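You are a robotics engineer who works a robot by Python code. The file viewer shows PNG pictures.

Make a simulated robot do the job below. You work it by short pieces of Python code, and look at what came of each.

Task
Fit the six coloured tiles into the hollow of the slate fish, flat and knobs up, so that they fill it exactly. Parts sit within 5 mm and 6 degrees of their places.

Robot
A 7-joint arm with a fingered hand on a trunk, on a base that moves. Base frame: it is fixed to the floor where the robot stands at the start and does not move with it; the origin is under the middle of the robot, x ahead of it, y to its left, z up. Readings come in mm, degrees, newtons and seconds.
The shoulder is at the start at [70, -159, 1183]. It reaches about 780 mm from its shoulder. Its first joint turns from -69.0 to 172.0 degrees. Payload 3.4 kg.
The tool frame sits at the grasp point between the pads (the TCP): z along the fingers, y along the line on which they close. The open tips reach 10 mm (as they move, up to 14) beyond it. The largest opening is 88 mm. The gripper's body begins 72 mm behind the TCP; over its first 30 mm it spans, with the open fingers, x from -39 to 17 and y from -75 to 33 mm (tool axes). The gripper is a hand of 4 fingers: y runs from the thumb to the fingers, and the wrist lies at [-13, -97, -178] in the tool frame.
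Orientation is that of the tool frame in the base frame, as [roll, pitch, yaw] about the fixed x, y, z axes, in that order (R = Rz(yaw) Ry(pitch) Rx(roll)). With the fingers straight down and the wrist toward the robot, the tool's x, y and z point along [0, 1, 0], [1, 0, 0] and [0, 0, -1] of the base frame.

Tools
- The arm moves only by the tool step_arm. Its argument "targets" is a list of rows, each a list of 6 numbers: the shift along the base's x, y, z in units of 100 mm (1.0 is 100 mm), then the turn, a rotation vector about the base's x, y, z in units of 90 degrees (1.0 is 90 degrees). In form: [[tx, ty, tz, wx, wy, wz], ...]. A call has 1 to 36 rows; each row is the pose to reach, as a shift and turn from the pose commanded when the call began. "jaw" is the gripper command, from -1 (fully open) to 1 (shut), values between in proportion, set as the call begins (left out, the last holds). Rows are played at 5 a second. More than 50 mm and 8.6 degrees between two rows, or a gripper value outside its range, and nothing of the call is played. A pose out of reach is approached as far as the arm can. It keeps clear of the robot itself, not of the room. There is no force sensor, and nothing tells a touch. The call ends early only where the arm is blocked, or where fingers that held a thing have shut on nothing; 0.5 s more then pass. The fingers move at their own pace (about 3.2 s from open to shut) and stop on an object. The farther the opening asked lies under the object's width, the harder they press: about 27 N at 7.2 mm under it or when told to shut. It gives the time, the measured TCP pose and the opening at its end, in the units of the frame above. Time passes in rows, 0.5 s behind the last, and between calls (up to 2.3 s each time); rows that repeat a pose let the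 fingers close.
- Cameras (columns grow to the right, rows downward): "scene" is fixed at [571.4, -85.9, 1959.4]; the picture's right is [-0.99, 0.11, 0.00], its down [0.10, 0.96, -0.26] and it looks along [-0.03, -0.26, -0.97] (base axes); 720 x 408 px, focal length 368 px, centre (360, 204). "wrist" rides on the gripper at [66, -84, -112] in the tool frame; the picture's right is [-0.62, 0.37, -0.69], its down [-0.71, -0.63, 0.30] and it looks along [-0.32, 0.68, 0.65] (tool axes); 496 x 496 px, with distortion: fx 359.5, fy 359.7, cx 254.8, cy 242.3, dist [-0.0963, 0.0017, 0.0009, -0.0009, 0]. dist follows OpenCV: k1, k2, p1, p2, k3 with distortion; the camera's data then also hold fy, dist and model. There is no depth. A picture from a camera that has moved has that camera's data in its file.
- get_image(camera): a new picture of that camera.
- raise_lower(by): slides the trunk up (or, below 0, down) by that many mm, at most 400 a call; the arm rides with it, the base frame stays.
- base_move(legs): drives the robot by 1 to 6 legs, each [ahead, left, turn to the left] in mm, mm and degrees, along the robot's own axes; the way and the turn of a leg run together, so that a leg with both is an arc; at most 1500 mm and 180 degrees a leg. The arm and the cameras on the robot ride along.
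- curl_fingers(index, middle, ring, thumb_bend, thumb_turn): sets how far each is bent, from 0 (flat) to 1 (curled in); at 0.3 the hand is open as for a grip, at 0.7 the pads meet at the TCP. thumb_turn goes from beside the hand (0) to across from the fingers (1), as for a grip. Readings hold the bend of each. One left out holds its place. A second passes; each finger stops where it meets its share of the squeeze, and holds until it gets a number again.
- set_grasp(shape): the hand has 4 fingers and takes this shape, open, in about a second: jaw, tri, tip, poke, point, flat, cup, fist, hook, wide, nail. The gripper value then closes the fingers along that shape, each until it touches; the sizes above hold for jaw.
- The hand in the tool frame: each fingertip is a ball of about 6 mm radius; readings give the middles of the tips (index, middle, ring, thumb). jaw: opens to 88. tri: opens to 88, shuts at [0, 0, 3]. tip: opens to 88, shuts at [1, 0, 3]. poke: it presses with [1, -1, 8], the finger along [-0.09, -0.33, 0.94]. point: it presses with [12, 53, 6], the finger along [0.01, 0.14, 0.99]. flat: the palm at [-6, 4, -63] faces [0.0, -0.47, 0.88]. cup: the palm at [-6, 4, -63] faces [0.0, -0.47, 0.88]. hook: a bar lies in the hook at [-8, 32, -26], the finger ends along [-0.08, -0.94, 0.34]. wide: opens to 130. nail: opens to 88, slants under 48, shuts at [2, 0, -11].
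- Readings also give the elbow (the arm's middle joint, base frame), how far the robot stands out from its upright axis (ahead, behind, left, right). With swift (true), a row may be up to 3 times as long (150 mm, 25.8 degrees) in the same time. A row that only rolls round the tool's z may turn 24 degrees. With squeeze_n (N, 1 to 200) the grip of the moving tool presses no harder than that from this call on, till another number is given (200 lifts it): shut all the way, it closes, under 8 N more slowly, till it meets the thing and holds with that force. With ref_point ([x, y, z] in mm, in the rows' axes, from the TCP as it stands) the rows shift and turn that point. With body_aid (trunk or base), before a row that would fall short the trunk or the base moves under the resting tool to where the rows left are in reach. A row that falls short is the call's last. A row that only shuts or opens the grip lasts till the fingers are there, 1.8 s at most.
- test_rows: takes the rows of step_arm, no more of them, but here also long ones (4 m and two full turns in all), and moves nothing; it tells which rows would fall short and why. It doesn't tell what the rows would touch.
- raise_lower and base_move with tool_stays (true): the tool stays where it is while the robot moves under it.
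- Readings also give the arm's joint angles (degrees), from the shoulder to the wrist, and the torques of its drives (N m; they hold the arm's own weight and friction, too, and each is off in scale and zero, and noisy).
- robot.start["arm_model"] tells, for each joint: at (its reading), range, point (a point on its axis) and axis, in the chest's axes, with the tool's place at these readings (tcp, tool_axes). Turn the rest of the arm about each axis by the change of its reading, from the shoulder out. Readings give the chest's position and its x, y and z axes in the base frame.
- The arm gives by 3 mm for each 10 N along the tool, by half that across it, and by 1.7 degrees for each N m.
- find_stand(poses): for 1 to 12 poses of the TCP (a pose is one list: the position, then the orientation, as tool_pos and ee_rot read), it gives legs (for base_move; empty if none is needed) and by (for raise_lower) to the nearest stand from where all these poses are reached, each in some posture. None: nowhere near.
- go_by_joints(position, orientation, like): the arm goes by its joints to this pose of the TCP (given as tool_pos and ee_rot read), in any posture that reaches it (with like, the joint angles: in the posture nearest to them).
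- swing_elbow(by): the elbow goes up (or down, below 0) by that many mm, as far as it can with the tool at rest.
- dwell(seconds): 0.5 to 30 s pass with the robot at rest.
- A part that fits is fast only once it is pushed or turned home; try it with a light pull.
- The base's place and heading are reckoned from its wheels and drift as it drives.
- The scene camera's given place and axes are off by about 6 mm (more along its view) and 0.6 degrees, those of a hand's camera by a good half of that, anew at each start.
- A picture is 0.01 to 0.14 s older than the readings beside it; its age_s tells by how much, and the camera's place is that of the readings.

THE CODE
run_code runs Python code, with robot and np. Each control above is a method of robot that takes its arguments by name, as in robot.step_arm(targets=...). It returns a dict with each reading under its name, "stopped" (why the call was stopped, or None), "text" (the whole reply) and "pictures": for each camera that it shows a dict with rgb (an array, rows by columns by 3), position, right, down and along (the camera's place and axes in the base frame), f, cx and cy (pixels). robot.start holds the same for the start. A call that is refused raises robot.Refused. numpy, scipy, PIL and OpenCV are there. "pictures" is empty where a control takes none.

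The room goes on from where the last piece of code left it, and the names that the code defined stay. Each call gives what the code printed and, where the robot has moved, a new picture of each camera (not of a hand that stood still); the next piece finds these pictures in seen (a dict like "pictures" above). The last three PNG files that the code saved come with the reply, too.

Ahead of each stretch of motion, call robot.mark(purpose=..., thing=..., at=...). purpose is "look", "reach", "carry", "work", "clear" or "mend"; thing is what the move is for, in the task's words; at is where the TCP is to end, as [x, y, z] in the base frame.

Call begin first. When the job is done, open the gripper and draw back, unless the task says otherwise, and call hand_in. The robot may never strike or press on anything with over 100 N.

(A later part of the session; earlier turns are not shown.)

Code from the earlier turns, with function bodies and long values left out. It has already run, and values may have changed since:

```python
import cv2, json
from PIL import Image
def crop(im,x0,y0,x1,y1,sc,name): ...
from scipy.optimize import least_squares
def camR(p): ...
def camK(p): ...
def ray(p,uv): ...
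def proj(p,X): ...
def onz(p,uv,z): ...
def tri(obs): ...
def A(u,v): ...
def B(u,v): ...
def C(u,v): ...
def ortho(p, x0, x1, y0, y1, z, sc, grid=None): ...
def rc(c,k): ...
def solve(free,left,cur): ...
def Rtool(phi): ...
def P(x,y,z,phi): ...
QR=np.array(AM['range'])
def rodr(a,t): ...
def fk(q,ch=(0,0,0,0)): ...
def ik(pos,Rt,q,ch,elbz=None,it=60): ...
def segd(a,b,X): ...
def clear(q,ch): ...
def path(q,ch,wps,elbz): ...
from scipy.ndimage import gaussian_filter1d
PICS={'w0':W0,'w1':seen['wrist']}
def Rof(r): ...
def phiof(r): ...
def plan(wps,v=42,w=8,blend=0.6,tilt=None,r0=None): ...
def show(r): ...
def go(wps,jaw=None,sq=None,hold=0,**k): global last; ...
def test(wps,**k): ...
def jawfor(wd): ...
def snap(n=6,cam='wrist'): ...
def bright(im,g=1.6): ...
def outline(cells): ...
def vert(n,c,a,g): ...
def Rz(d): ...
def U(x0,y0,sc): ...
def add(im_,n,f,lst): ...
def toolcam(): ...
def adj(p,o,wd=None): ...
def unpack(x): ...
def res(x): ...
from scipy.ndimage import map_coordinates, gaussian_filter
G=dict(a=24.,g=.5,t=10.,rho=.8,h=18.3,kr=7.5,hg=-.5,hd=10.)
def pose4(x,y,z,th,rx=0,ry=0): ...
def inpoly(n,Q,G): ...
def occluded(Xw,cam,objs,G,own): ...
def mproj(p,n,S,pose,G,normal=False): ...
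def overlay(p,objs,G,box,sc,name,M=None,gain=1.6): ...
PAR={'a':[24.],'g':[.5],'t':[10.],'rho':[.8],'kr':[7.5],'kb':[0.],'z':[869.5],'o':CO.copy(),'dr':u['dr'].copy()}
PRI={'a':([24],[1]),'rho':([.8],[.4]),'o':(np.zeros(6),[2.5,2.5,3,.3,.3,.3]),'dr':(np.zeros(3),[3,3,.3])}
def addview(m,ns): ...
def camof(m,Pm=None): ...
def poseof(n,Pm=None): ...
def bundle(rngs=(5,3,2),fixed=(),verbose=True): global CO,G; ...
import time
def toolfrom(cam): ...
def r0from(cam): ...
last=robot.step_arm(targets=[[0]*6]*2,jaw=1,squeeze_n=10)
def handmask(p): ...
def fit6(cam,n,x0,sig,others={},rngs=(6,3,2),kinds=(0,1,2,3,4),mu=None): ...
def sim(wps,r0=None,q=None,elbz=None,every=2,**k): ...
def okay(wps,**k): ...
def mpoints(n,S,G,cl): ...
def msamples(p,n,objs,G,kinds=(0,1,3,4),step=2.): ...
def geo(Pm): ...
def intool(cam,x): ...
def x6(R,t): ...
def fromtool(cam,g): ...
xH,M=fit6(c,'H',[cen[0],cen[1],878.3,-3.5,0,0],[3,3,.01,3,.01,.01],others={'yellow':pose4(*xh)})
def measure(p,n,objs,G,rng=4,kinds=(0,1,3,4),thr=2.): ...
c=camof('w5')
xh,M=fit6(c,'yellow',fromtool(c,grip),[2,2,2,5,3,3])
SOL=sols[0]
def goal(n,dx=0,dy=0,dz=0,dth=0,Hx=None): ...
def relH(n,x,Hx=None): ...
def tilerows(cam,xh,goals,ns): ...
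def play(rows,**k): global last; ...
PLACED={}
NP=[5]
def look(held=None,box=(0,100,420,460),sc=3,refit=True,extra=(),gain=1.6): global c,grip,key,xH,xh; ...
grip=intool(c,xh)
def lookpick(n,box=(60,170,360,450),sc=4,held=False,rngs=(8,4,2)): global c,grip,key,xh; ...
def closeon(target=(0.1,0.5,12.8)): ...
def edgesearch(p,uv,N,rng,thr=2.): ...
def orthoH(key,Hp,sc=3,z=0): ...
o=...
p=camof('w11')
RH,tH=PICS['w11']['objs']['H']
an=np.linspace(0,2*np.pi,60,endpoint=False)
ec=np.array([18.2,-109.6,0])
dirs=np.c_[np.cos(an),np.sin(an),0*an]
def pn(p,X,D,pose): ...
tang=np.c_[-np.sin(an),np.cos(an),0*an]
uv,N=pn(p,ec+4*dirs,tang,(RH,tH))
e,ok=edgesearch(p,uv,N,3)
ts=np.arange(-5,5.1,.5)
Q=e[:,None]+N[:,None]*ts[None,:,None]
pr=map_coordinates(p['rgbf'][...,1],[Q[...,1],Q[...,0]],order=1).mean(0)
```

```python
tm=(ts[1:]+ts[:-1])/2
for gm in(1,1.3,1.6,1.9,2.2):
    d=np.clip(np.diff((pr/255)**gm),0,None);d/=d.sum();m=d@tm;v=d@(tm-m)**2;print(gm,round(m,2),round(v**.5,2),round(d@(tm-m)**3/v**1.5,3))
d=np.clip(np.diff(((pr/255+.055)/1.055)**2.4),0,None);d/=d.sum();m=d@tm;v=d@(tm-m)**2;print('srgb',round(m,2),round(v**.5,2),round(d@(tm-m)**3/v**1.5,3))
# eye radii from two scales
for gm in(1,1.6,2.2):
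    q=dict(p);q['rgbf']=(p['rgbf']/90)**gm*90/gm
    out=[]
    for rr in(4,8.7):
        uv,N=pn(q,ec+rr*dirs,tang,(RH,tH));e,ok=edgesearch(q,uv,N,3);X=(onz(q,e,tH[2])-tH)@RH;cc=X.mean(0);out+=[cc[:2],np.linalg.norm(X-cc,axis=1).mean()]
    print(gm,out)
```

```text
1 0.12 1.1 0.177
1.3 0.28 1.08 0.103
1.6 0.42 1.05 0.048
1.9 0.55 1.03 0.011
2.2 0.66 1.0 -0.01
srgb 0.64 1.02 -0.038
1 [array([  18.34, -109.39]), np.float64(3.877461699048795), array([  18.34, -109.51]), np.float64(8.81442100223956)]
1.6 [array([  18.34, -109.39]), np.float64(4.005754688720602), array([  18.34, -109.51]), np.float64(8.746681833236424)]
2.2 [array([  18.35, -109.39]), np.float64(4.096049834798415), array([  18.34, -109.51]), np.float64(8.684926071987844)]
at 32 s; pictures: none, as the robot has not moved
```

```python
def edgesearch(p,uv,N,rng,thr=1.5):
    I=p.get('rgbf',p['rgb']).astype(float);ts=np.arange(-rng-3,rng+3.01,.25);pr=0
    for sh in(-1,0,1):
        Q=uv[:,None]+N[:,None]*ts[None,:,None]+sh*np.c_[N[:,1],-N[:,0]][:,None]
        pr=pr+np.stack([map_coordinates(I[...,k],[Q[...,1],Q[...,0]],order=1,mode='nearest') for k in range(3)],-1)/3
    gr=np.linalg.norm(gaussian_filter1d(pr,2.,axis=1,order=1),axis=2)*4
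    pk=(gr>=np.roll(gr,1,1))&(gr>=np.roll(gr,-1,1))&(np.abs(ts)<=rng)
    sc=gr*pk*np.exp(-.5*(ts/rng)**2);i0=sc.argmax(1);j=np.arange(len(uv))
    gl=np.linalg.norm(gaussian_filter1d(pr**2,2.,axis=1,order=1),axis=2)
    s2=gl*((gl>=np.roll(gl,1,1))&(gl>=np.roll(gl,-1,1))&(np.abs(ts[None]-ts[i0][:,None])<=1.25))
    i=np.clip(s2.argmax(1),1,len(ts)-2)
    a_,b_,c_=gl[j,i-1],gl[j,i],gl[j,i+1];off=ts[i]+.25*np.clip(.5*(a_-c_)/(a_-2*b_+c_-1e-9),-1,1)
    return uv+N*off[:,None],(sc.max(1)>thr)&(s2.max(1)>0)
def measure(p,n,objs,G,rng=4,kinds=(0,1,3,4),thr=1.5):
    if n=='H':kinds=(0,1,2)
    S=msamples(p,n,objs,G,kinds)
    if len(S)==0:return S,np.zeros((0,2)),np.zeros((0,2))
    uv,N=mproj(p,n,S,objs[n],G,True);e,ok=edgesearch(p,uv,N,rng,thr)
    if 'H' in objs:   # drop samples crowded by a parallel edge of another thing
        for m in objs:
            if m==n:continue
            S2=msamples(p,m,objs,G,(0,1,2),1.)
            if len(S2)==0:continue
            u2,N2=mproj(p,m,S2,objs[m],G,True);d=uv[:,None]-u2[None]
            ok&=~((np.abs((d*N2[None]).sum(2))<2.8)&(np.linalg.norm(d,axis=2)<7)&(np.abs(N@N2.T)>.9)).any(1)
    return S[ok],e[ok],N[ok]
PAR['yellow_p']=np.array([536.9,-191.,-93.3,879.1])
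addview('w8',['H','yellow_p']);addview('w11',['H','yellow_p']);PICS['w11']['extra']={'blue':PICS['w11']['objs']['blue']}
for k_ in PRI:
    if k_[:2]=='pn':PRI[k_]=(np.zeros(6),[.8,.8,.8,.12,.12,.12])
t0=time.time();MM=bundle(rngs=(5,3,2));print(time.time()-t0)
for k_,(S,uv,N) in MM.items():
    if len(S):
        r_=((mproj(camof(k_[0]),k_[1].split('_')[0],S,poseof(k_[1]),G)-uv)*N).sum(1);print(k_,len(S),'%.2f'%np.median(np.abs(r_)),end='; ')
overlay(camof('w9'),{n:poseof(n) for n in('blue','red')},G,(110,50,290,420),4,'a.png',[MM['w9','blue'],MM['w9','red']])
```

```text
a [24.03] +- [0.05]
g [0.63] +- [0.07]
t [10.09] +- [0.26]
rho [0.41] +- [0.31]
kr [7.46] +- [0.04]
kb [1.54] +- [0.19]
z [871.29] +- [0.65]
o [ 1.24 -2.96  0.05 -0.25  0.03 -0.22] +- [0.31 0.36 0.64 0.09 0.06 0.07]
dr [-0.61  0.9   0.14] +- [1.31 1.31 0.12]
yellow [ 605.13 -579.6     3.07] +- [0.45 0.39 0.13]
green [ 519.6  -464.6    18.55] +- [0.42 0.41 0.15]
blue [ 728.38 -651.14   34.54] +- [0.56 0.49 0.13]
red [ 839.68 -636.31  -19.86] +- [0.71 0.57 0.25]
pnw0 [-0.05 -0.02 -0.06  0.02  0.11 -0.06] +- 
pnw1 [-0.33  0.66 -0.49 -0.06 -0.05 -0.03] +- 
pnw2 [ 1.06  0.05  0.77 -0.02  0.04  0.02] +- 
pnw3 [ 0.18  0.91 -0.22 -0.07 -0.06  0.06] +- 
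yellow_g [ 605.29 -579.16    3.95  871.48] +- [0.48 0.42 0.19 0.71]
pnw4 [-0.43 -0.02  0.37 -0.07 -0.05  0.  ] +- 
h [18.34] +- [0.32]
kq [4.49] +- [0.51]
hg [-0.44] +- [0.09]
hd [8.44] +- [0.08]
H [ 585.05 -193.22   -3.47  878.02] +- [0.51 0.47 0.1  0.65]
pnw5 [ 0.21 -0.06 -0.24  0.03 -0.01  0.01] +- 
pnw9 [-0.69  0.17 -0.19  0.05  0.03  0.08] +- 
yellow_p [ 536.49 -189.99  -93.39  880.05] +- [0.52 0.53 0.18 0.68]
pnw8 [-0.14 -0.05  0.02  0.03 -0.06 -0.09] +- 
pnw11 [ 0.08 -0.37 -0.67 -0.05  0.04 -0.03] +- 
89.9774181842804
('w0', 'yellow') 108 0.12; ('w0', 'green') 135 0.19; ('w0', 'red') 112 0.12; ('w0', 'H') 134 0.07; ('w1', 'blue') 128 0.17; ('w1', 'red') 115 0.14; ('w2', 'yellow') 142 0.14; ('w2', 'green') 125 0.18; ('w2', 'blue') 109 0.15; ('w2', 'red') 108 0.12; ('w2', 'H') 144 0.14; ('w3', 'yellow') 118 0.14; ('w3', 'green') 113 0.16; ('w3', 'blue') 72 0.13; ('w3', 'red') 77 0.13; ('w4', 'yellow_g') 87 0.07; ('w4', 'green') 99 0.19; ('w4', 'blue') 73 0.10; ('w4', 'red') 60 0.13; ('w5', 'H') 279 0.15; ('w5', 'green') 118 0.18; ('w9', 'blue') 110 0.16; ('w9', 'red') 105 0.13; ('w8', 'H') 247 0.13; ('w8', 'yellow_p') 67 0.10; ('w11', 'H') 138 0.24; ('w11', 'yellow_p') 61 0.13;
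at 32 s; pictures: a.png
```

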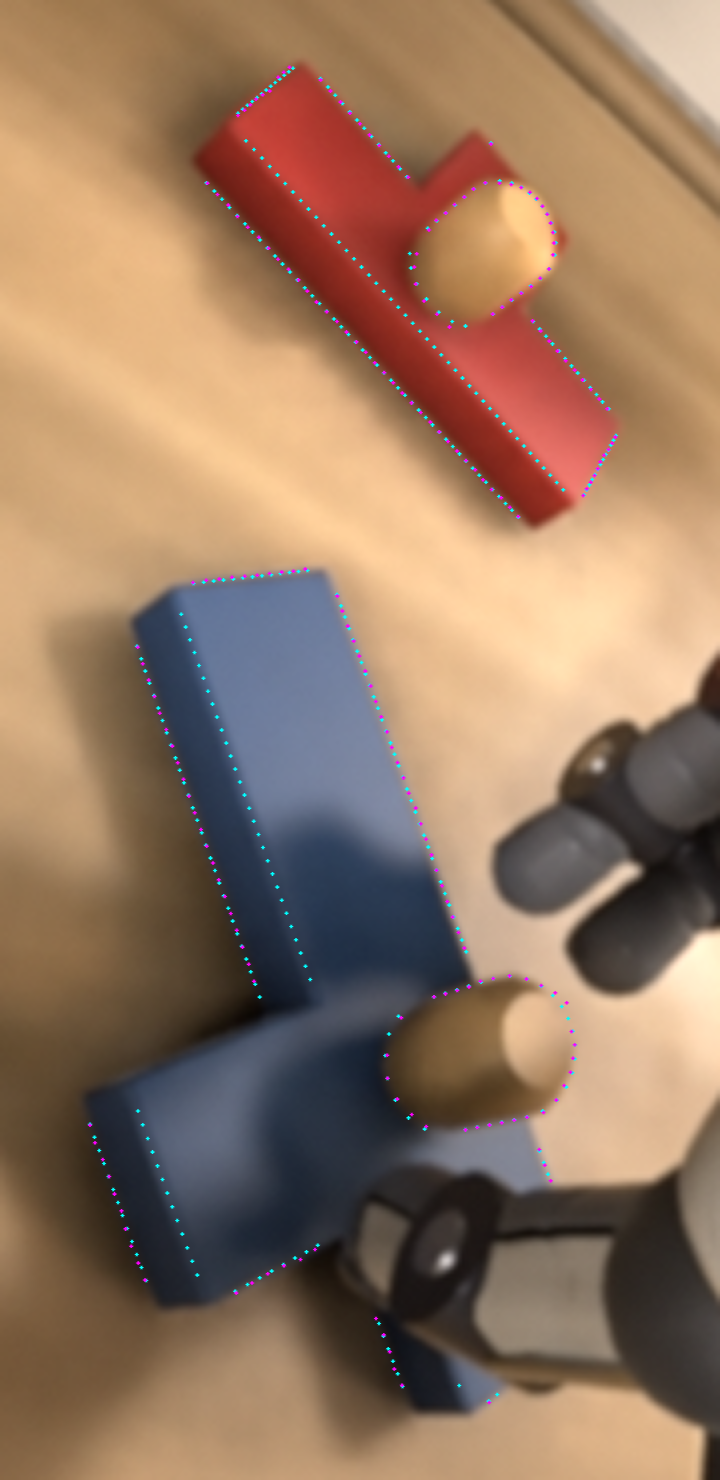

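```python
SEAT=2.0
def goal(n,dx=0,dy=0,dz=0,dth=0,Hx=None):
    RH,tH=poseof('H') if Hx is None else pose4(*Hx);(i,j),k=SOL[n]
    return x6(RH@Rz(90*k+dth),tH+RH@[i*G['a']+dx,j*G['a']+dy,SEAT+dz])
def relH(n,x,Hx=None):
    RH,tH=poseof('H') if Hx is None else pose4(*Hx);R,t=pose4(*x);(i,j),k=SOL[n]
    return x6(RH.T@R@Rz(-90*k),RH.T@(t-tH)-[i*G['a'],j*G['a'],SEAT])
PLACED['yellow']=relH('yellow',x6(*poseof('yellow_p')))[:4];print(PLACED)
from scipy.interpolate import UnivariateSpline
# eye
p=camof('w11');RH,tH=poseof('H');REF=[]
for rr in(4.1,8.7):
    uv,N=pn(p,ec+rr*dirs,tang,(RH,tH));e,ok=edgesearch(p,uv,N,3);X=(onz(p,e,tH[2]+.4)-tH)@RH;cc=X.mean(0);r_=np.linalg.norm(X-cc,axis=1).mean();print(cc,r_)
    REF.append(np.c_[cc+r_*dirs,tang,0*an][::3])
# outer edge (far side only)
yy=np.arange(-100,106,3.);half=np.interp(yy,[-120,-100,-80,-60,-40,-10,20,40,60,80,100,110],[38,54,67,77,82,85,83,80,73,62,47,37]);pts=[]
def visible(p,Xw,objs):
    oc,_=occluded(Xw,p['position'],{k:v for k,v in objs.items() if k!='H'},G,None);cc=(Xw-p['position'])@camR(p);uv=proj(p,Xw)
    ok=~oc&(cc[:,2]>10)&(np.hypot(cc[:,0],cc[:,1])<1.3*cc[:,2])&(uv>6).all(1)&(uv<489).all(1)
    return ok&(cv2.dilate(p['mask'],np.ones((7,7)))[np.clip(uv[:,1],0,495).astype(int),np.clip(uv[:,0],0,495).astype(int)]==0)
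for sg,kk in((1,'w5'),(1,'w8'),(1,'w11'),(-1,'w11')):
    p=camof(kk);X=np.c_[sg*half,yy,0*yy];D=np.gradient(X,axis=0);D/=np.linalg.norm(D,axis=1,keepdims=True);o_=sg*np.c_[D[:,1],-D[:,0],0*yy]
    ok=visible(p,X@RH.T+tH,PICS[kk].get('objs',PICS[kk].get('extra')))&((((p['position']-tH)@RH-X)*o_).sum(1)<-10)
    uv,N=pn(p,X[ok],D[ok],(RH,tH));e,k2=edgesearch(p,uv,N,6,5);Y=(onz(p,e[k2],tH[2])-tH)@RH;pts.append(Y)
Y=np.vstack(pts);wt=np.ones(len(Y))
for _ in range(6):
    co=np.polyfit(Y[:,1]/100,np.abs(Y[:,0]),6,w=wt);r_=np.abs(Y[:,0])-np.polyval(co,Y[:,1]/100);wt=1/np.sqrt(1+(r_/.3)**2)
for Yk in pts:
    r_=np.abs(Yk[:,0])-np.polyval(co,Yk[:,1]/100);print(len(Yk),Yk[:,1].min().round(),Yk[:,1].max().round(),np.percentile(r_,[10,50,90]))
yy=np.arange(-90,101,4.)
for sg in(1,-1):
    X=np.c_[sg*np.polyval(co,yy/100),yy,0*yy];D=np.gradient(X,axis=0);D/=np.linalg.norm(D,axis=1,keepdims=True);REF.append(np.c_[X,D,0*yy+sg])
REF=np.vstack(REF)
def fitscene(c,objs,rngs=(6,3,2),use=None):
    h=PAR['H'];mu=np.array([h[0],h[1],h[3],h[2],0,0]);x=mu.copy();use=list(PLACED) if use is None else use
    def ob(x):
        o=dict(objs);o['H']=pose4(*x);o.update({n:pose4(*goal(n,*v[:4],Hx=x)) for n,v in PLACED.items()});return o
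    for rng in rngs:
        o=ob(x);Ms={n:measure(c,n,o,G,rng) for n in ['H']+use};R,t=o['H']
        X,D,sg=REF[:,:3],REF[:,3:6],REF[:,6:7];o_=sg*np.c_[D[:,1],-D[:,0],0*D[:,0]]
        ok=visible(c,X@R.T+t,o)&((sg[:,0]==0)|((((c['position']-t)@R-X)*o_).sum(1)<-10));X,D=X[ok],D[ok]
        uv,N=pn(c,X,D,(R,t));e,k2=edgesearch(c,uv,N,rng,4);X,e,N=X[k2],e[k2],N[k2]
        def raw(x):
            o=ob(x);R,t=o['H']
            return np.concatenate([((mproj(c,n,S,o[n],G)-uv_)*N_).sum(1) for n,(S,uv_,N_) in Ms.items() if len(S)]+[((proj(c,X@R.T+t)-e)*N).sum(1)])
        def rs(x):
            r_=raw(x)/(.4 if rng<4 else 1.5);return np.r_[np.sign(r_)*np.sqrt(np.log1p(r_**2))*.5,(x-mu)/[1.5,1.5,1.5,.25,.2,.2]]
        so=least_squares(rs,x);x=so.x
    print('H',x,'+-',np.sqrt(np.diag(np.linalg.inv(so.jac.T@so.jac))),'n',len(so.fun),'medres %.2f'%np.median(np.abs(raw(x))))
    return x,ob(x),list(Ms.values())+[(None,e)]
def look(held=None,box=(0,100,420,460),sc=3,new=True,gain=1.6,use=None,kinds=(0,1,2,3,4)):
    global c,xh,xH,grip,key
    if new:
        NP[0]+=1;key='w%d'%NP[0];PICS[key]=p=snap();p['mask']=handmask(p);p['held']=held
    p=PICS[key];c=camof(key);objs={}
    if held:xh=fromtool(c,grip);objs[held]=pose4(*xh)
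    xH,objs,Ms=fitscene(c,objs,use=use)
    if held:
        xh,M=fit6(c,held,xh,[.7,.7,.5,2,1.5,1.5],others=objs,rngs=(5,3,2),kinds=kinds);Ms.append(M);objs[held]=pose4(*xh);grip=intool(c,xh)
        print('   HELD rel',relH(held,xh,xH),'in tool',grip[1])
    p['rel']={}
    for n,v in PLACED.items():
        try:
            x,M=fit6(c,n,goal(n,*v[:4],Hx=xH),[1,1,.1,2,.1,.1],others=objs,rngs=(3,2),kinds=(0,1,3,4));p['rel'][n]=relH(n,x,xH);print('   rel',n,p['rel'][n])
            if use is not None and n not in use:Ms.append(M);objs[n]=pose4(*x)
        except Exception as e:print(n,'not seen',e)
    p['objs']=objs;overlay(c,objs,G,box,sc,'a.png',Ms,gain)
for kk in('w10','w11','w12'):
    key=kk;c=camof(kk)
    if kk=='w10':
        xh,M=fit6(c,'blue',[*PAR['blue'][:2],PAR['z'][0],PAR['blue'][2],0,0],[2,2,1,3,2,2]);grip=intool(c,xh);print(grip[1])
    else: look('blue',box=(50,140,360,480),sc=3.6,new=False)
```

```text
{'yellow': array([-0.6 ,  0.28,  0.04,  0.08])}
[  18.09 -109.76    0.4 ] 4.106822443093654
[  18.09 -109.88    0.4 ] 8.728727170260532
56 -64.0 105.0 [-0.26  0.1   0.31]
64 -86.0 105.0 [-0.39 -0.    0.23]
35 -61.0 42.0 [-0.19  0.23  0.67]
62 -79.0 105.0 [-0.52 -0.26  0.21]
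blue [ 727.14 -651.65  871.27   34.65   -0.03   -0.04] +- [0.1  0.17 0.22 0.23 0.49 0.4 ] n 141 medres 0.22
[ 0.05 -0.88 11.57]
H [ 585.07 -193.32  878.04   -3.5    -0.05    0.01] +- [0.06 0.08 0.09 0.04 0.09 0.09] n 315 medres 0.22
blue [ 584.46 -238.07  902.54  177.35   -0.39   -1.66] +- [0.09 0.15 0.2  0.22 0.57 0.27] n 138 medres 0.24
   HELD rel [ 2.12  3.34 22.46  0.85 -0.23 -1.69] in tool [-1.24 -0.82 11.26]
yellow [ 536.5  -190.03  880.09  -93.4    -0.05    0.02] +- [0.11 0.25 0.1  0.24 0.09 0.1 ] n 60 medres 0.12
   rel yellow [-0.61  0.31  0.04  0.11  0.    0.01]
H [ 585.29 -193.35  879.43   -3.39   -0.05    0.09] +- [0.06 0.09 0.09 0.05 0.09 0.09] n 267 medres 0.18
blue [ 582.08 -243.41  892.08  176.74   -0.05   -0.3 ] +- [0.1  0.21 0.21 0.34 0.83 0.32] n 118 medres 0.49
   HELD rel [-0.26 -2.11 10.6   0.13  0.02 -0.38] in tool [-1.21 -0.79 11.23]
yellow [ 536.72 -190.03  881.55  -93.29   -0.05    0.09] +- [0.08 0.23 0.1  0.2  0.09 0.1 ] n 70 medres 0.07
   rel yellow [-0.62  0.43  0.04  0.1  -0.01  0.01]
at 32 s; pictures: a.png
```

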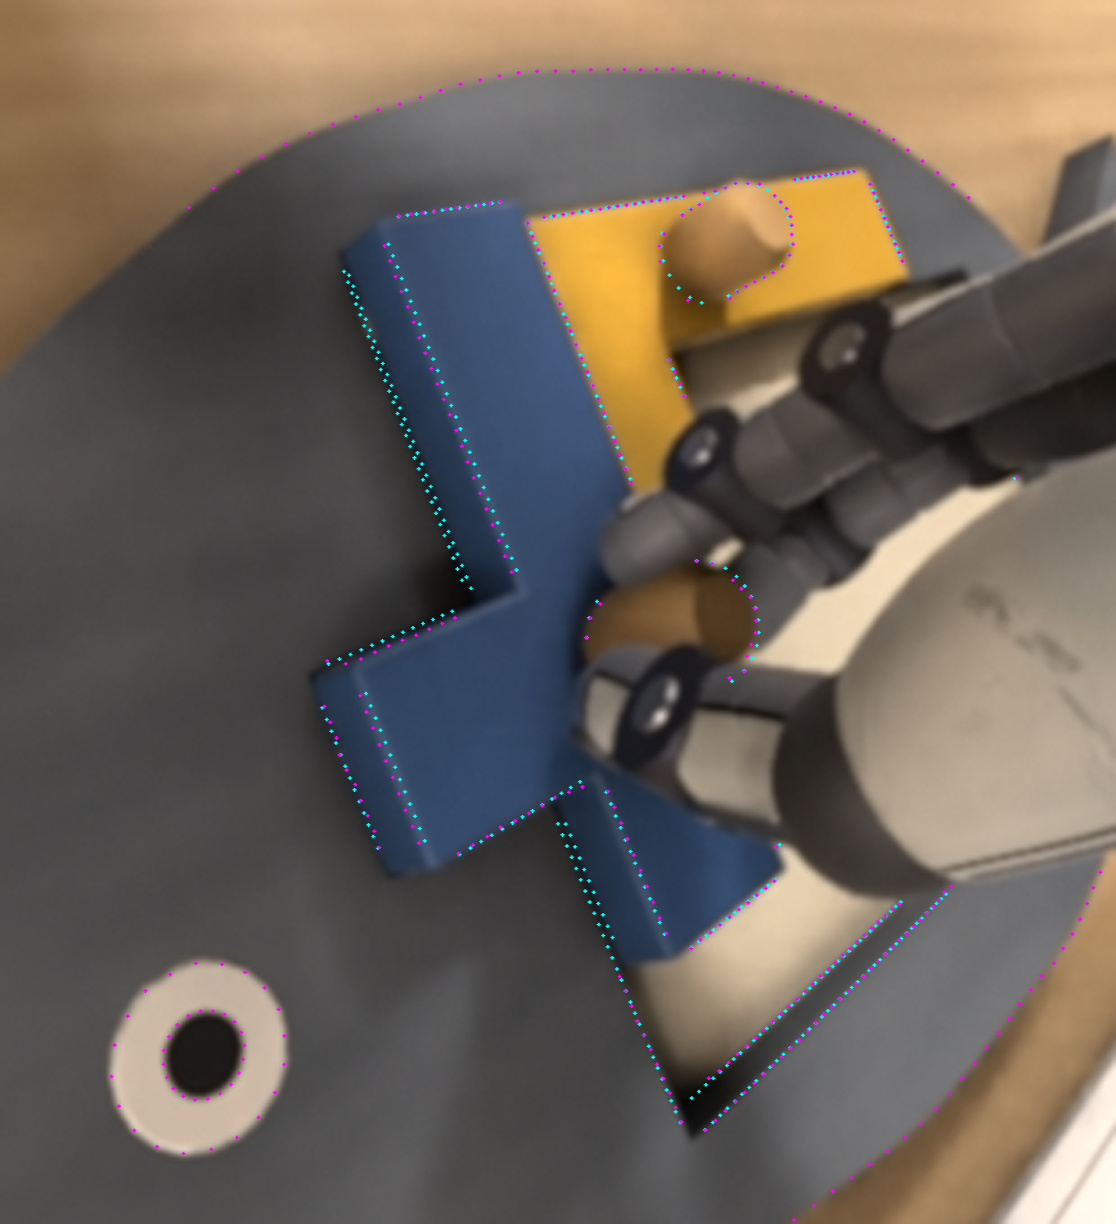

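```python
play(tilerows(c,xh,[goal('blue',0,0.1,10.6,Hx=xH),goal('blue',0,0.1,5,Hx=xH)],[2,2]))
look('blue',box=(50,140,360,480),sc=3.6,kinds=(0,1,3,4))
```

```text
shift [ 0.46  2.19 -5.59] turn [ 0.    0.38 -0.13]
stopped None | t 33.3 pos [581.4, -242.3, 895.5] rot [179.2, -2.0, -154.2] phi 115.8 w 6.0
 q [104.0, 46.1, 51.8, 115.4, -49.2, -44.0, -76.4] elb [516.9, -544.2, 1217.6] chest [236.8, -200.6, 1183.8] 
 tq [8.64, -0.89, 4.76, -0.22, 0.35, 0.08, 0.04] tips [[8.0, 6.1, 3.7], [-7.9, 9.0, 2.9], [-20.7, -3.3, -55.6], [-0.8, -11.7, 1.8]] [0.69, 0.68, 1.0, 0.65, 1.0]
noise 4.79 [array([ 562.5, -347.1, 1008.9]), array([ 562.5, -347.1, 1008.9])]
H [ 584.17 -193.78  878.94   -3.49   -0.01   -0.03] +- [0.06 0.08 0.08 0.04 0.08 0.08] n 313 medres 0.19
blue [ 581.5  -242.22  885.71  176.52   -0.29    0.2 ] +- [0.1  0.25 0.21 0.35 0.84 0.32] n 64 medres 0.08
   HELD rel [ 0.29 -0.44  4.75  0.02 -0.29  0.21] in tool [-1.23 -0.95 11.2 ]
yellow [ 535.63 -190.3   880.96  -93.51   -0.02   -0.01] +- [0.08 0.23 0.1  0.19 0.09 0.1 ] n 73 medres 0.10
   rel yellow [-0.6   0.52  0.05 -0.01 -0.01  0.01]
at 33 s; pictures: scene, wrist, a.png
```

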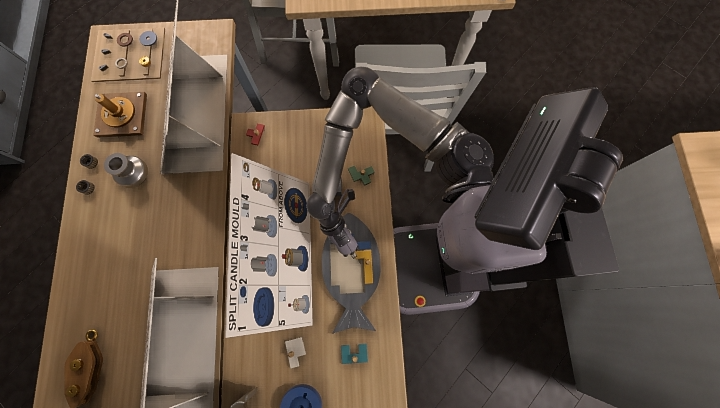

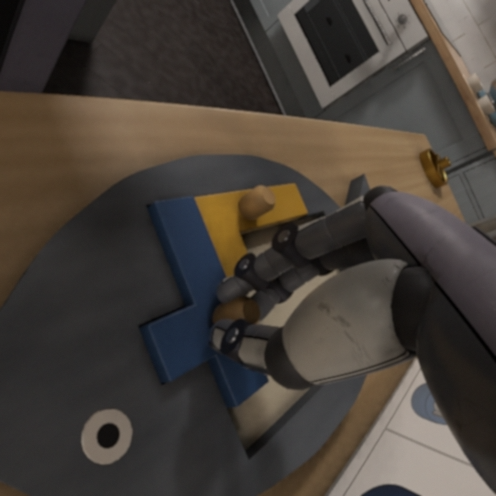

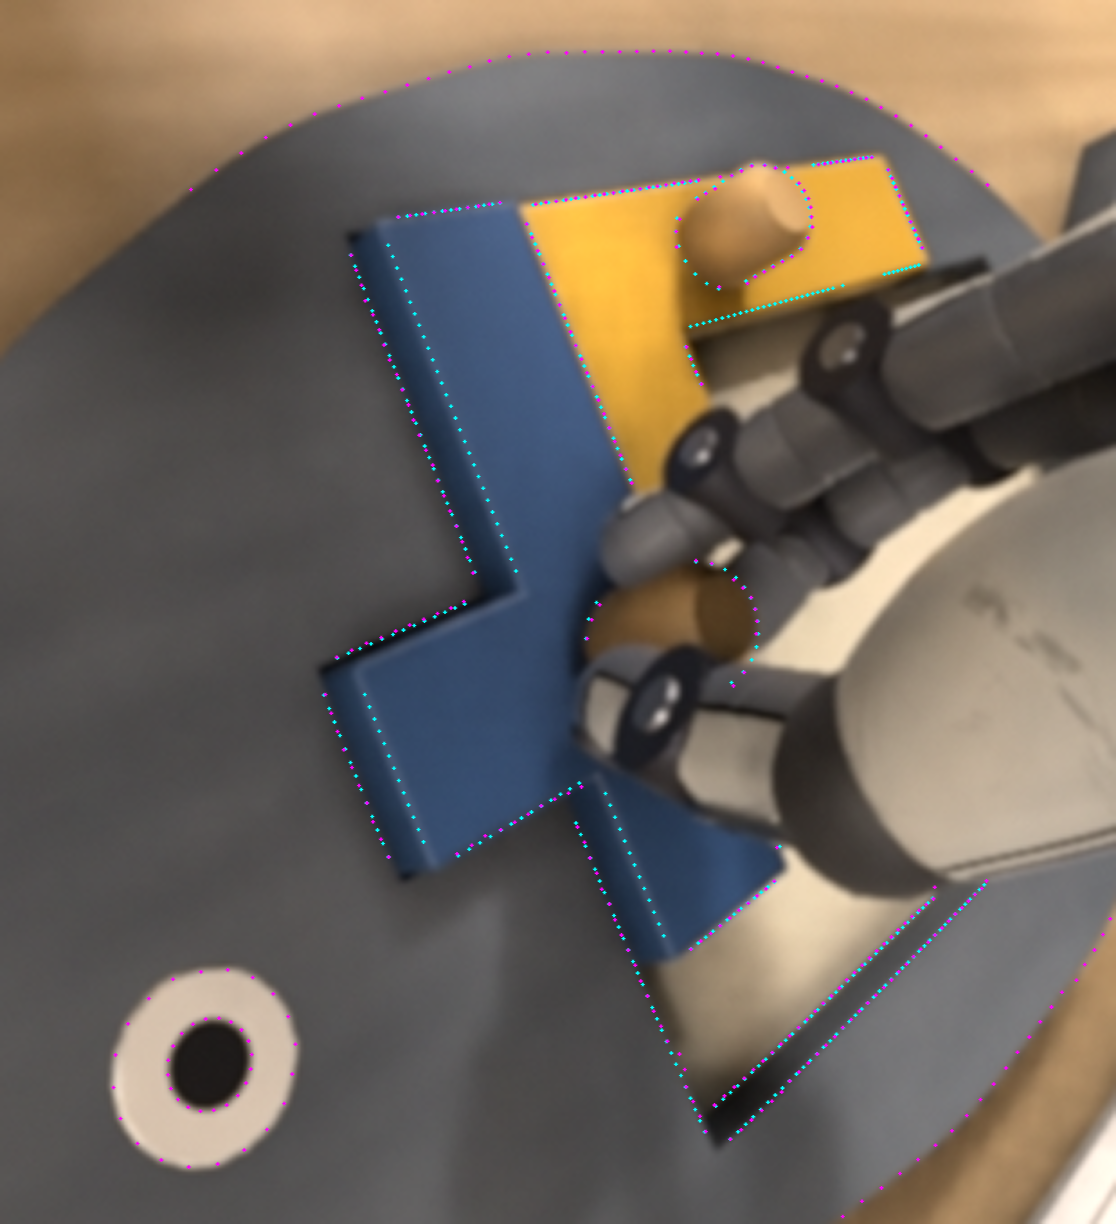

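```python
play(tilerows(c,xh,[goal('blue',-.2,-.55,0,Hx=xH)],[2]))
robot.mark(purpose='clear',thing='blue tile',at=last['tool_pos'])
play([[0]*6],jaw=jawfor(31))
PLACED['blue']=np.array([0,-.5,0,0.]);PLACED['yellow']=np.array([-.6,.35,0,.08])
look(None,box=(50,140,360,480),sc=3.6,use=['yellow'])
b=PAR['red'];ZG=PAR['z'][0]+11.7
wp=[(582,-242,940,116),(598,-245,990,108),(650,-320,1068,72),(690,-440,1075,25),(760,-590,1055,-28),(b[0]-3,b[1]-3,965,-58),(b[0],b[1],925,-58),(b[0],b[1],ZG+2.5,-58)]
sim(wp);okay(wp)
```

```text
shift [-0.54 -0.13 -4.76] turn [ 0.28 -0.23 -0.02]
stopped None | t 34.2 pos [580.7, -240.6, 892.5] rot [178.7, -1.7, -154.6] phi 115.4 w 6.0
 q [103.2, 46.4, 51.6, 115.4, -49.3, -43.0, -76.9] elb [516.1, -545.4, 1212.6] chest [236.9, -200.7, 1183.8] 
 tq [8.51, -1.15, 4.8, 0.15, 0.36, 0.08, 0.05] tips [[8.0, 6.1, 3.7], [-7.9, 9.0, 2.9], [-20.7, -3.3, -55.6], [-0.8, -11.7, 1.8]] [0.69, 0.68, 1.0, 0.65, 1.0]
stopped None | t 35.5 pos [580.6, -240.6, 892.5] rot [178.7, -1.7, -154.6] phi 115.4 w 30.2
 q [103.2, 46.4, 51.6, 115.4, -49.3, -43.0, -76.8] elb [516.1, -545.4, 1212.6] chest [236.8, -200.8, 1183.8] 
 tq [8.99, -0.68, 5.37, 0.36, 0.43, 0.14, 0.07] tips [[7.4, 22.5, 3.9], [-8.6, 21.4, 2.7], [-21.0, -5.4, -47.0], [-0.7, -22.1, 2.9]] [0.55, 0.56, 0.96, 0.57, 1.0]
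noise 1.27 [array([ 560.9, -348.3, 1003.4]), array([ 560.9, -348.3, 1003.4])]
H [ 584.12 -194.22  878.75   -3.51   -0.15    0.03] +- [0.06 0.08 0.08 0.04 0.07 0.08] n 281 medres 0.19
yellow [ 535.57 -190.7   880.79  -93.48   -0.17    0.05] +- [0.08 0.27 0.1  0.18 0.09 0.1 ] n 71 medres 0.16
   rel yellow [-0.61  0.54  0.01  0.02 -0.01  0.02]
blue [ 580.96 -242.53  880.85  176.68   -0.16    0.01] +- [0.08 0.16 0.1  0.28 0.1  0.1 ] n 65 medres 0.15
   rel blue [-0.2  -0.35 -0.03  0.19 -0.   -0.03]
0 [ 581. -241.  909.  115.] [107.  47.  51. 118. -51. -43. -75.] e0 marg 26 elb [ 508. -549. 1227.] clr [ 59. 112.]
2 [ 596. -247.  980.  109.] [117.  52.  54. 120. -46. -48. -66.] e0 marg 24 elb [ 484. -564. 1256.] clr [ 93. 135.]
4 [ 619. -276. 1022.   93.] [127.  59.  51. 121. -47. -49. -54.] e0 marg 23 elb [ 448. -586. 1268.] clr [113. 128.]
6 [ 642. -308. 1055.   78.] [135.  65.  48. 120. -51. -50. -40.] e0 marg 24 elb [ 417. -601. 1270.] clr [111. 118.]
8 [ 658. -345. 1069.   62.] [143.  70.  43. 121. -59. -51. -25.] e0 marg 23 elb [ 391. -614. 1263.] clr [104. 104.]
10 [ 672. -385. 1072.   47.] [149.  76.  38. 121. -70. -53. -10.] e0 marg 21 elb [ 368. -625. 1246.] clr [87. 89.]
12 [ 685. -424. 1074.   31.] [154.  81.  35. 120. -81. -56.   5.] e0 marg 16 elb [ 354. -631. 1230.] clr [84. 75.]
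14 [ 702. -467. 1071.   16.] [155.  82.  34. 118. -91. -59.  19.] e0 marg 15 elb [ 349. -633. 1223.] clr [99. 56.]
16 [ 723. -510. 1066.    0.] [154.  81.  32. 113. -99. -60.  32.] e0 marg 16 elb [ 353. -631. 1228.] clr [124.  59.]
18 [ 743. -554. 1060.  -15.] [ 151.   76.   31.  106. -103.  -60.   45.] e0 marg 19 elb [ 366. -626. 1243.] clr [131.  89.]
20 [ 768. -594. 1044.  -31.] [ 144.   69.   30.   97. -105.  -58.   60.] e0 marg 26 elb [ 394. -613. 1264.] clr [149.  92.]
22 [ 807. -620. 1000.  -46.] [ 128.   56.   31.   82. -103.  -54.   76.] e0 marg 42 elb [ 453. -582. 1270.] clr [165.  33.]
24 [ 838. -637.  934.  -58.] [110.  45.  34.  63. -98. -50.  84.] e0 marg 60 elb [ 509. -546. 1234.] clr [132.  31.]
26 [ 840. -636.  885.  -58.] [102.  43.  34.  58. -98. -45.  87.] e0 marg 56 elb [ 523. -536. 1207.] clr [104.  47.]
27 every row is in reach
at 36 s; pictures: scene, wrist, a.png
```

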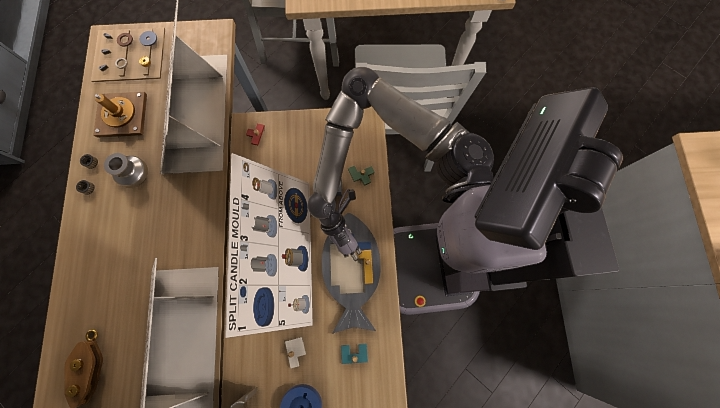

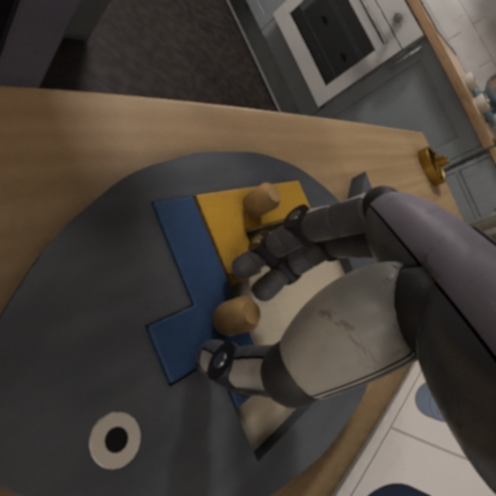

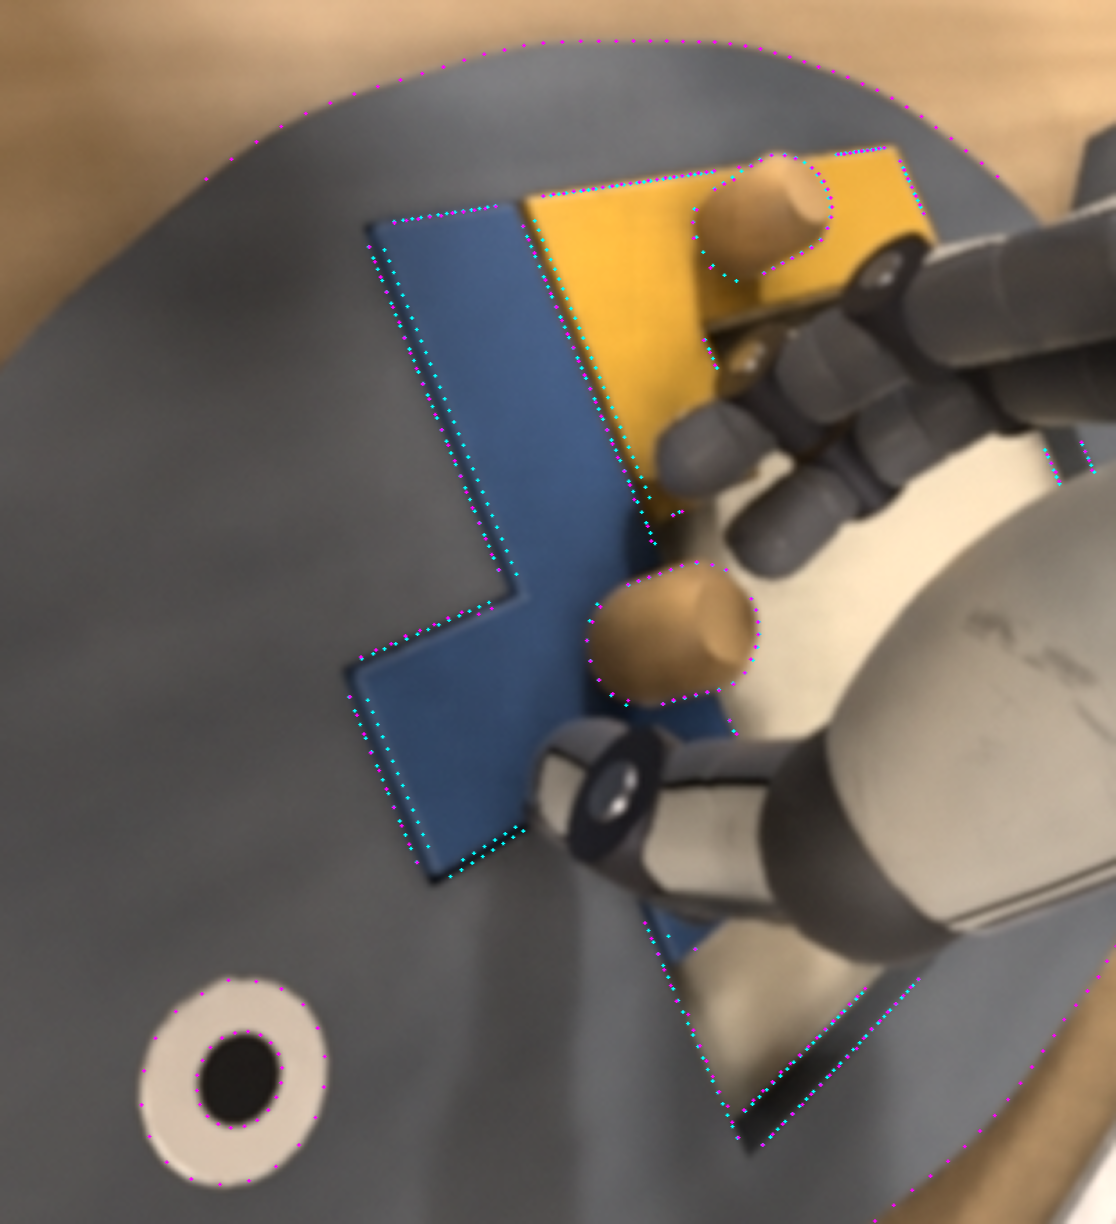

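```python
PLACED['blue']=np.array([-.2,-.4,0,.15])
def minclear(wps,**k):
    rows,X=plan(wps,**k);q=np.array(last['joint angles']);ch=(*last['chest position'],last['robot x, y, heading'][2]);cl=[];mg=[]
    for x in X:
        q,e,pts=ik(x[:3],Rtool(x[3]),q,ch);cl.append(clear(q,ch));mg.append(min((q-QR[:,0]).min(),(QR[:,1]-q).min()))
    cl=np.array(cl);print('clear',cl.min(0),cl.argmin(0),'margin',min(mg));return cl.min()
wp=[(582,-242,940,116),(598,-245,990,108),(648,-320,1068,72),(682,-440,1075,28),(745,-615,1035,-18),(815,-662,950,-48),(b[0],b[1]-1,918,-54),(b[0],b[1],ZG+2.5,-54)]
if minclear(wp)>38 and okay(wp,r0=r0from(c)):
    robot.mark(purpose='reach',thing='red tile',at=[b[0],b[1],ZG])
    go(wp,r0=r0from(c),jaw=jawfor(34))
    lookpick('red')
```

```text
clear [59.71 37.78] [ 0 23] margin 15.119228560918543
at 36 s; pictures: none, as the robot has not moved
```

```python
wp[-3]=(815,-665,945,-48);wp[-2]=(b[0],b[1]-2,915,-54)
if minclear(wp)>33 and okay(wp,r0=r0from(c)):
    robot.mark(purpose='reach',thing='red tile',at=[b[0],b[1],ZG])
    print(plan(wp)[1][-5:])
    go(wp,r0=r0from(c),jaw=jawfor(34))
    lookpick('red')
```

```text
clear [59.67 38.46] [ 0 23] margin 15.128670074234236
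25 every row is in reach
[[ 784.32 -643.07  984.44  -34.85]
 [ 803.29 -654.88  960.11  -42.8 ]
 [ 825.59 -651.28  930.26  -50.35]
 [ 837.7  -639.36  901.74  -53.51]
 [ 839.68 -636.31  885.49  -54.  ]]
stopped None | t 41.9 pos [838.8, -637.0, 886.0] rot [-179.8, 0.6, 36.4] phi -53.6 w 32.4
 q [103.6, 43.9, 33.4, 60.4, -98.5, -43.3, 83.7] elb [515.2, -543.6, 1210.4] chest [237.6, -201.4, 1182.8] 
 tq [11.32, -2.15, 3.61, -3.04, -0.11, 0.16, 0.08] tips [[8.1, 22.9, 4.3], [-8.3, 22.2, 2.8], [-21.0, -5.4, -47.0], [0.9, -22.7, 2.2]] [0.54, 0.55, 0.95, 0.55, 1.0]
noise 3.59 [array([ 843.9, -530.4,  996.8]), array([ 843.9, -530.4,  996.8])]
red [ 840.29 -636.4   870.77  -20.05    0.      0.03] +- [0.09 0.25 0.32 0.27 0.14 0.14] n 96 medres 0.17
knob base in tool [ 1.13 -1.21 15.01]
at 42 s; pictures: scene, wrist, a.png
```

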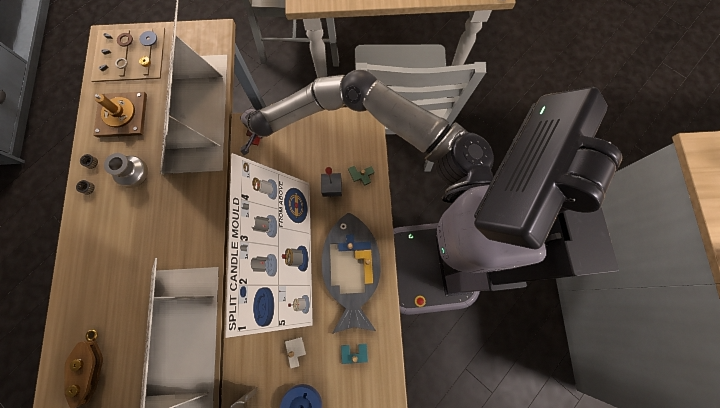

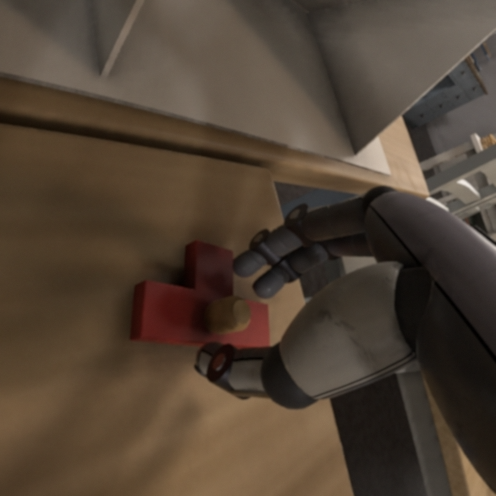

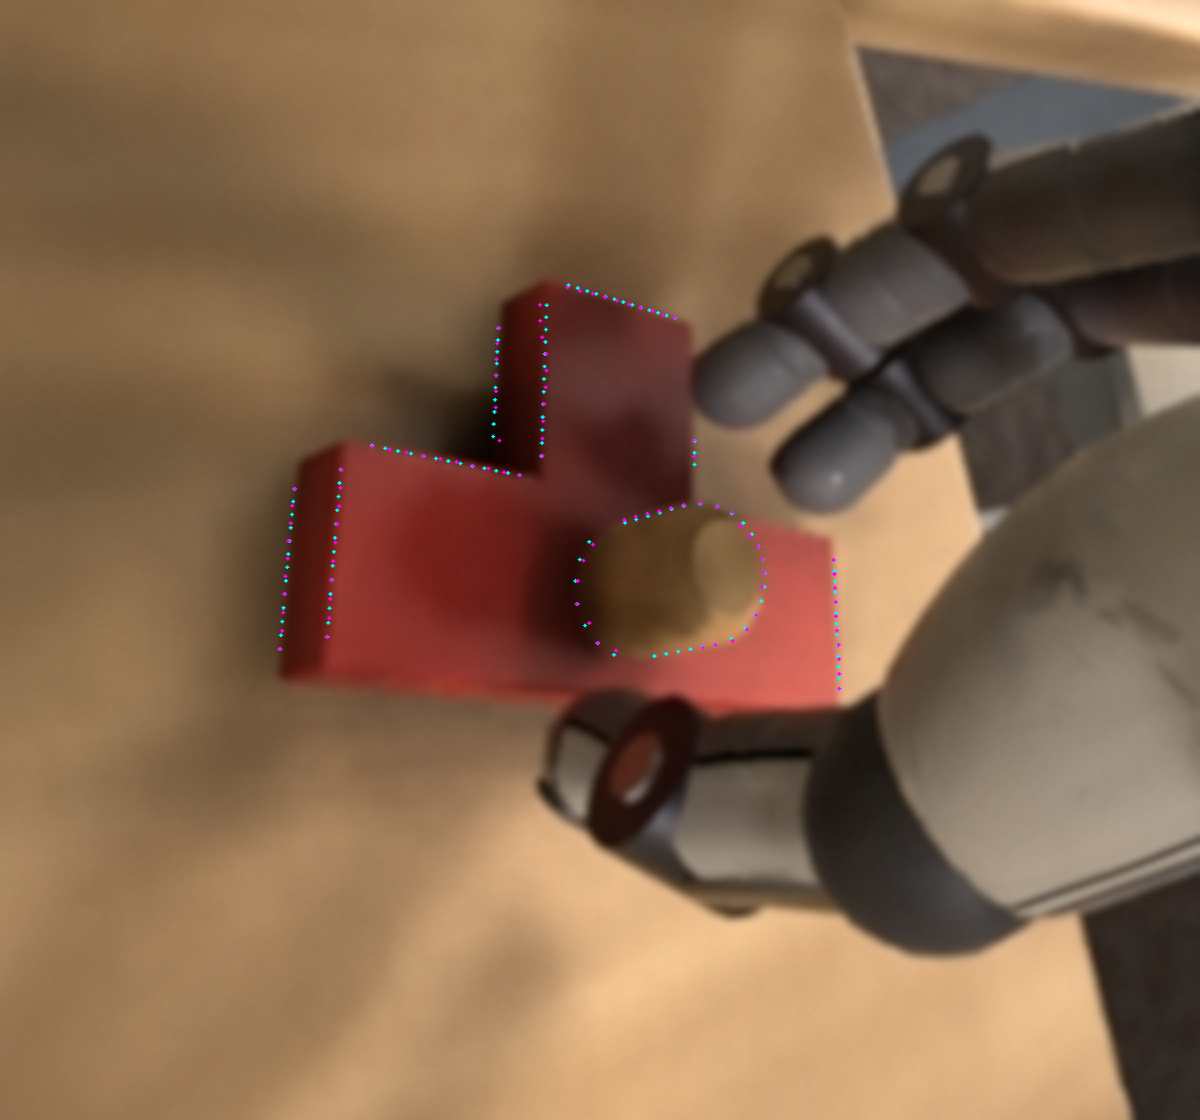

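```python
closeon((0.2,-.4,11.7))
lookpick('red',held=True,rngs=(5,3,2))
_plan=plan
def plan(*a,**k):
    rows,X=_plan(*a,**k);prev=np.zeros(3)
    for r_ in rows:
        w=np.array(r_[3:]);n=np.linalg.norm(w)
        if n>1:
            w2=w/n*(n-4)
            if np.linalg.norm(w2-prev)<np.linalg.norm(w-prev):w=w2
        r_[3:]=w.tolist();prev=w
    return rows,X
g=goal('red',-2,-2);ph=phiof(r0from(c))+(g[3]-xh[3])%360;print(g,ph)
wp=[(840,-638,915,-54),(815,-665,945,-48),(745,-615,1050,-15),(682,-440,1090,35),(645,-300,1075,80),(622,-185,985,ph-12),(g[0],g[1],940,ph),(g[0],g[1],908,ph)]
minclear(wp);okay(wp,r0=r0from(c));sim(wp,every=4)
```

```text
shift [ 0.24  1.2  -3.31]
stopped None | t 42.9 pos [840.1, -634.4, 882.3] rot [-179.8, 0.6, 36.4] phi -53.6 w 7.9
 q [103.1, 43.6, 33.3, 60.2, -98.6, -43.0, 84.3] elb [518.9, -538.0, 1208.6] chest [237.7, -201.3, 1182.8] 
 tq [11.77, -1.34, 3.23, -2.81, -0.12, 0.0, 0.03] tips [[7.5, 7.8, 4.0], [-7.5, 10.9, 2.8], [-21.0, -5.4, -47.0], [-0.1, -14.2, 2.4]] [0.66, 0.66, 0.95, 0.64, 1.0]
noise 1.84 [array([ 843.8, -528.9,  993.3]), array([ 843.8, -528.9,  993.3])]
red [ 839.07 -636.7   870.73  -19.19    0.02   -0.42] +- [0.13 0.37 0.47 0.29 0.42 0.45] n 77 medres 0.14
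knob base in tool [-1.05 -0.61 11.59]
[ 632.37 -174.02  880.02  176.53    0.      0.  ] 142.05747879432658
clear [87.86 38.11] [13  0] margin 10.84850245066258
28 every row is in reach
0 [ 839. -638.  898.  -53.] [106.  45.  33.  62. -99. -44.  83.] e0 marg 60 elb [ 514. -546. 1217.] clr [115.  38.]
4 [ 773. -635. 1009.  -28.] [ 140.   70.   28.   90. -103.  -49.   51.] e0 marg 30 elb [ 395. -617. 1249.] clr [143.  95.]
8 [ 722. -551. 1065.    3.] [158.  86.  30. 107. -95. -61.  18.] e0 marg 12 elb [ 342. -636. 1206.] clr [131.  88.]
12 [ 683. -441. 1088.   35.] [158.  82.  33. 117. -76. -60.  -4.] e0 marg 12 elb [ 348. -633. 1225.] clr [90. 83.]
16 [ 656. -343. 1080.   66.] [147.  68.  40. 119. -53. -52. -32.] e0 marg 23 elb [ 392. -610. 1274.] clr [114. 113.]
20 [ 637. -259. 1043.   98.] [128.  52.  52. 115. -39. -52. -60.] e0 marg 29 elb [ 468. -564. 1287.] clr [129. 126.]
24 [ 624. -189.  984.  129.] [111.  33.  60. 103. -36. -59. -84.] e0 marg 41 elb [ 545. -489. 1259.] clr [125. 107.]
27 [ 632. -174.  908.  142.] [ 99.  23.  60.  91. -39. -63. -98.] e0 marg 46 elb [ 573. -447. 1212.] clr [104.  52.]
at 43 s; pictures: scene, wrist, a.png
```

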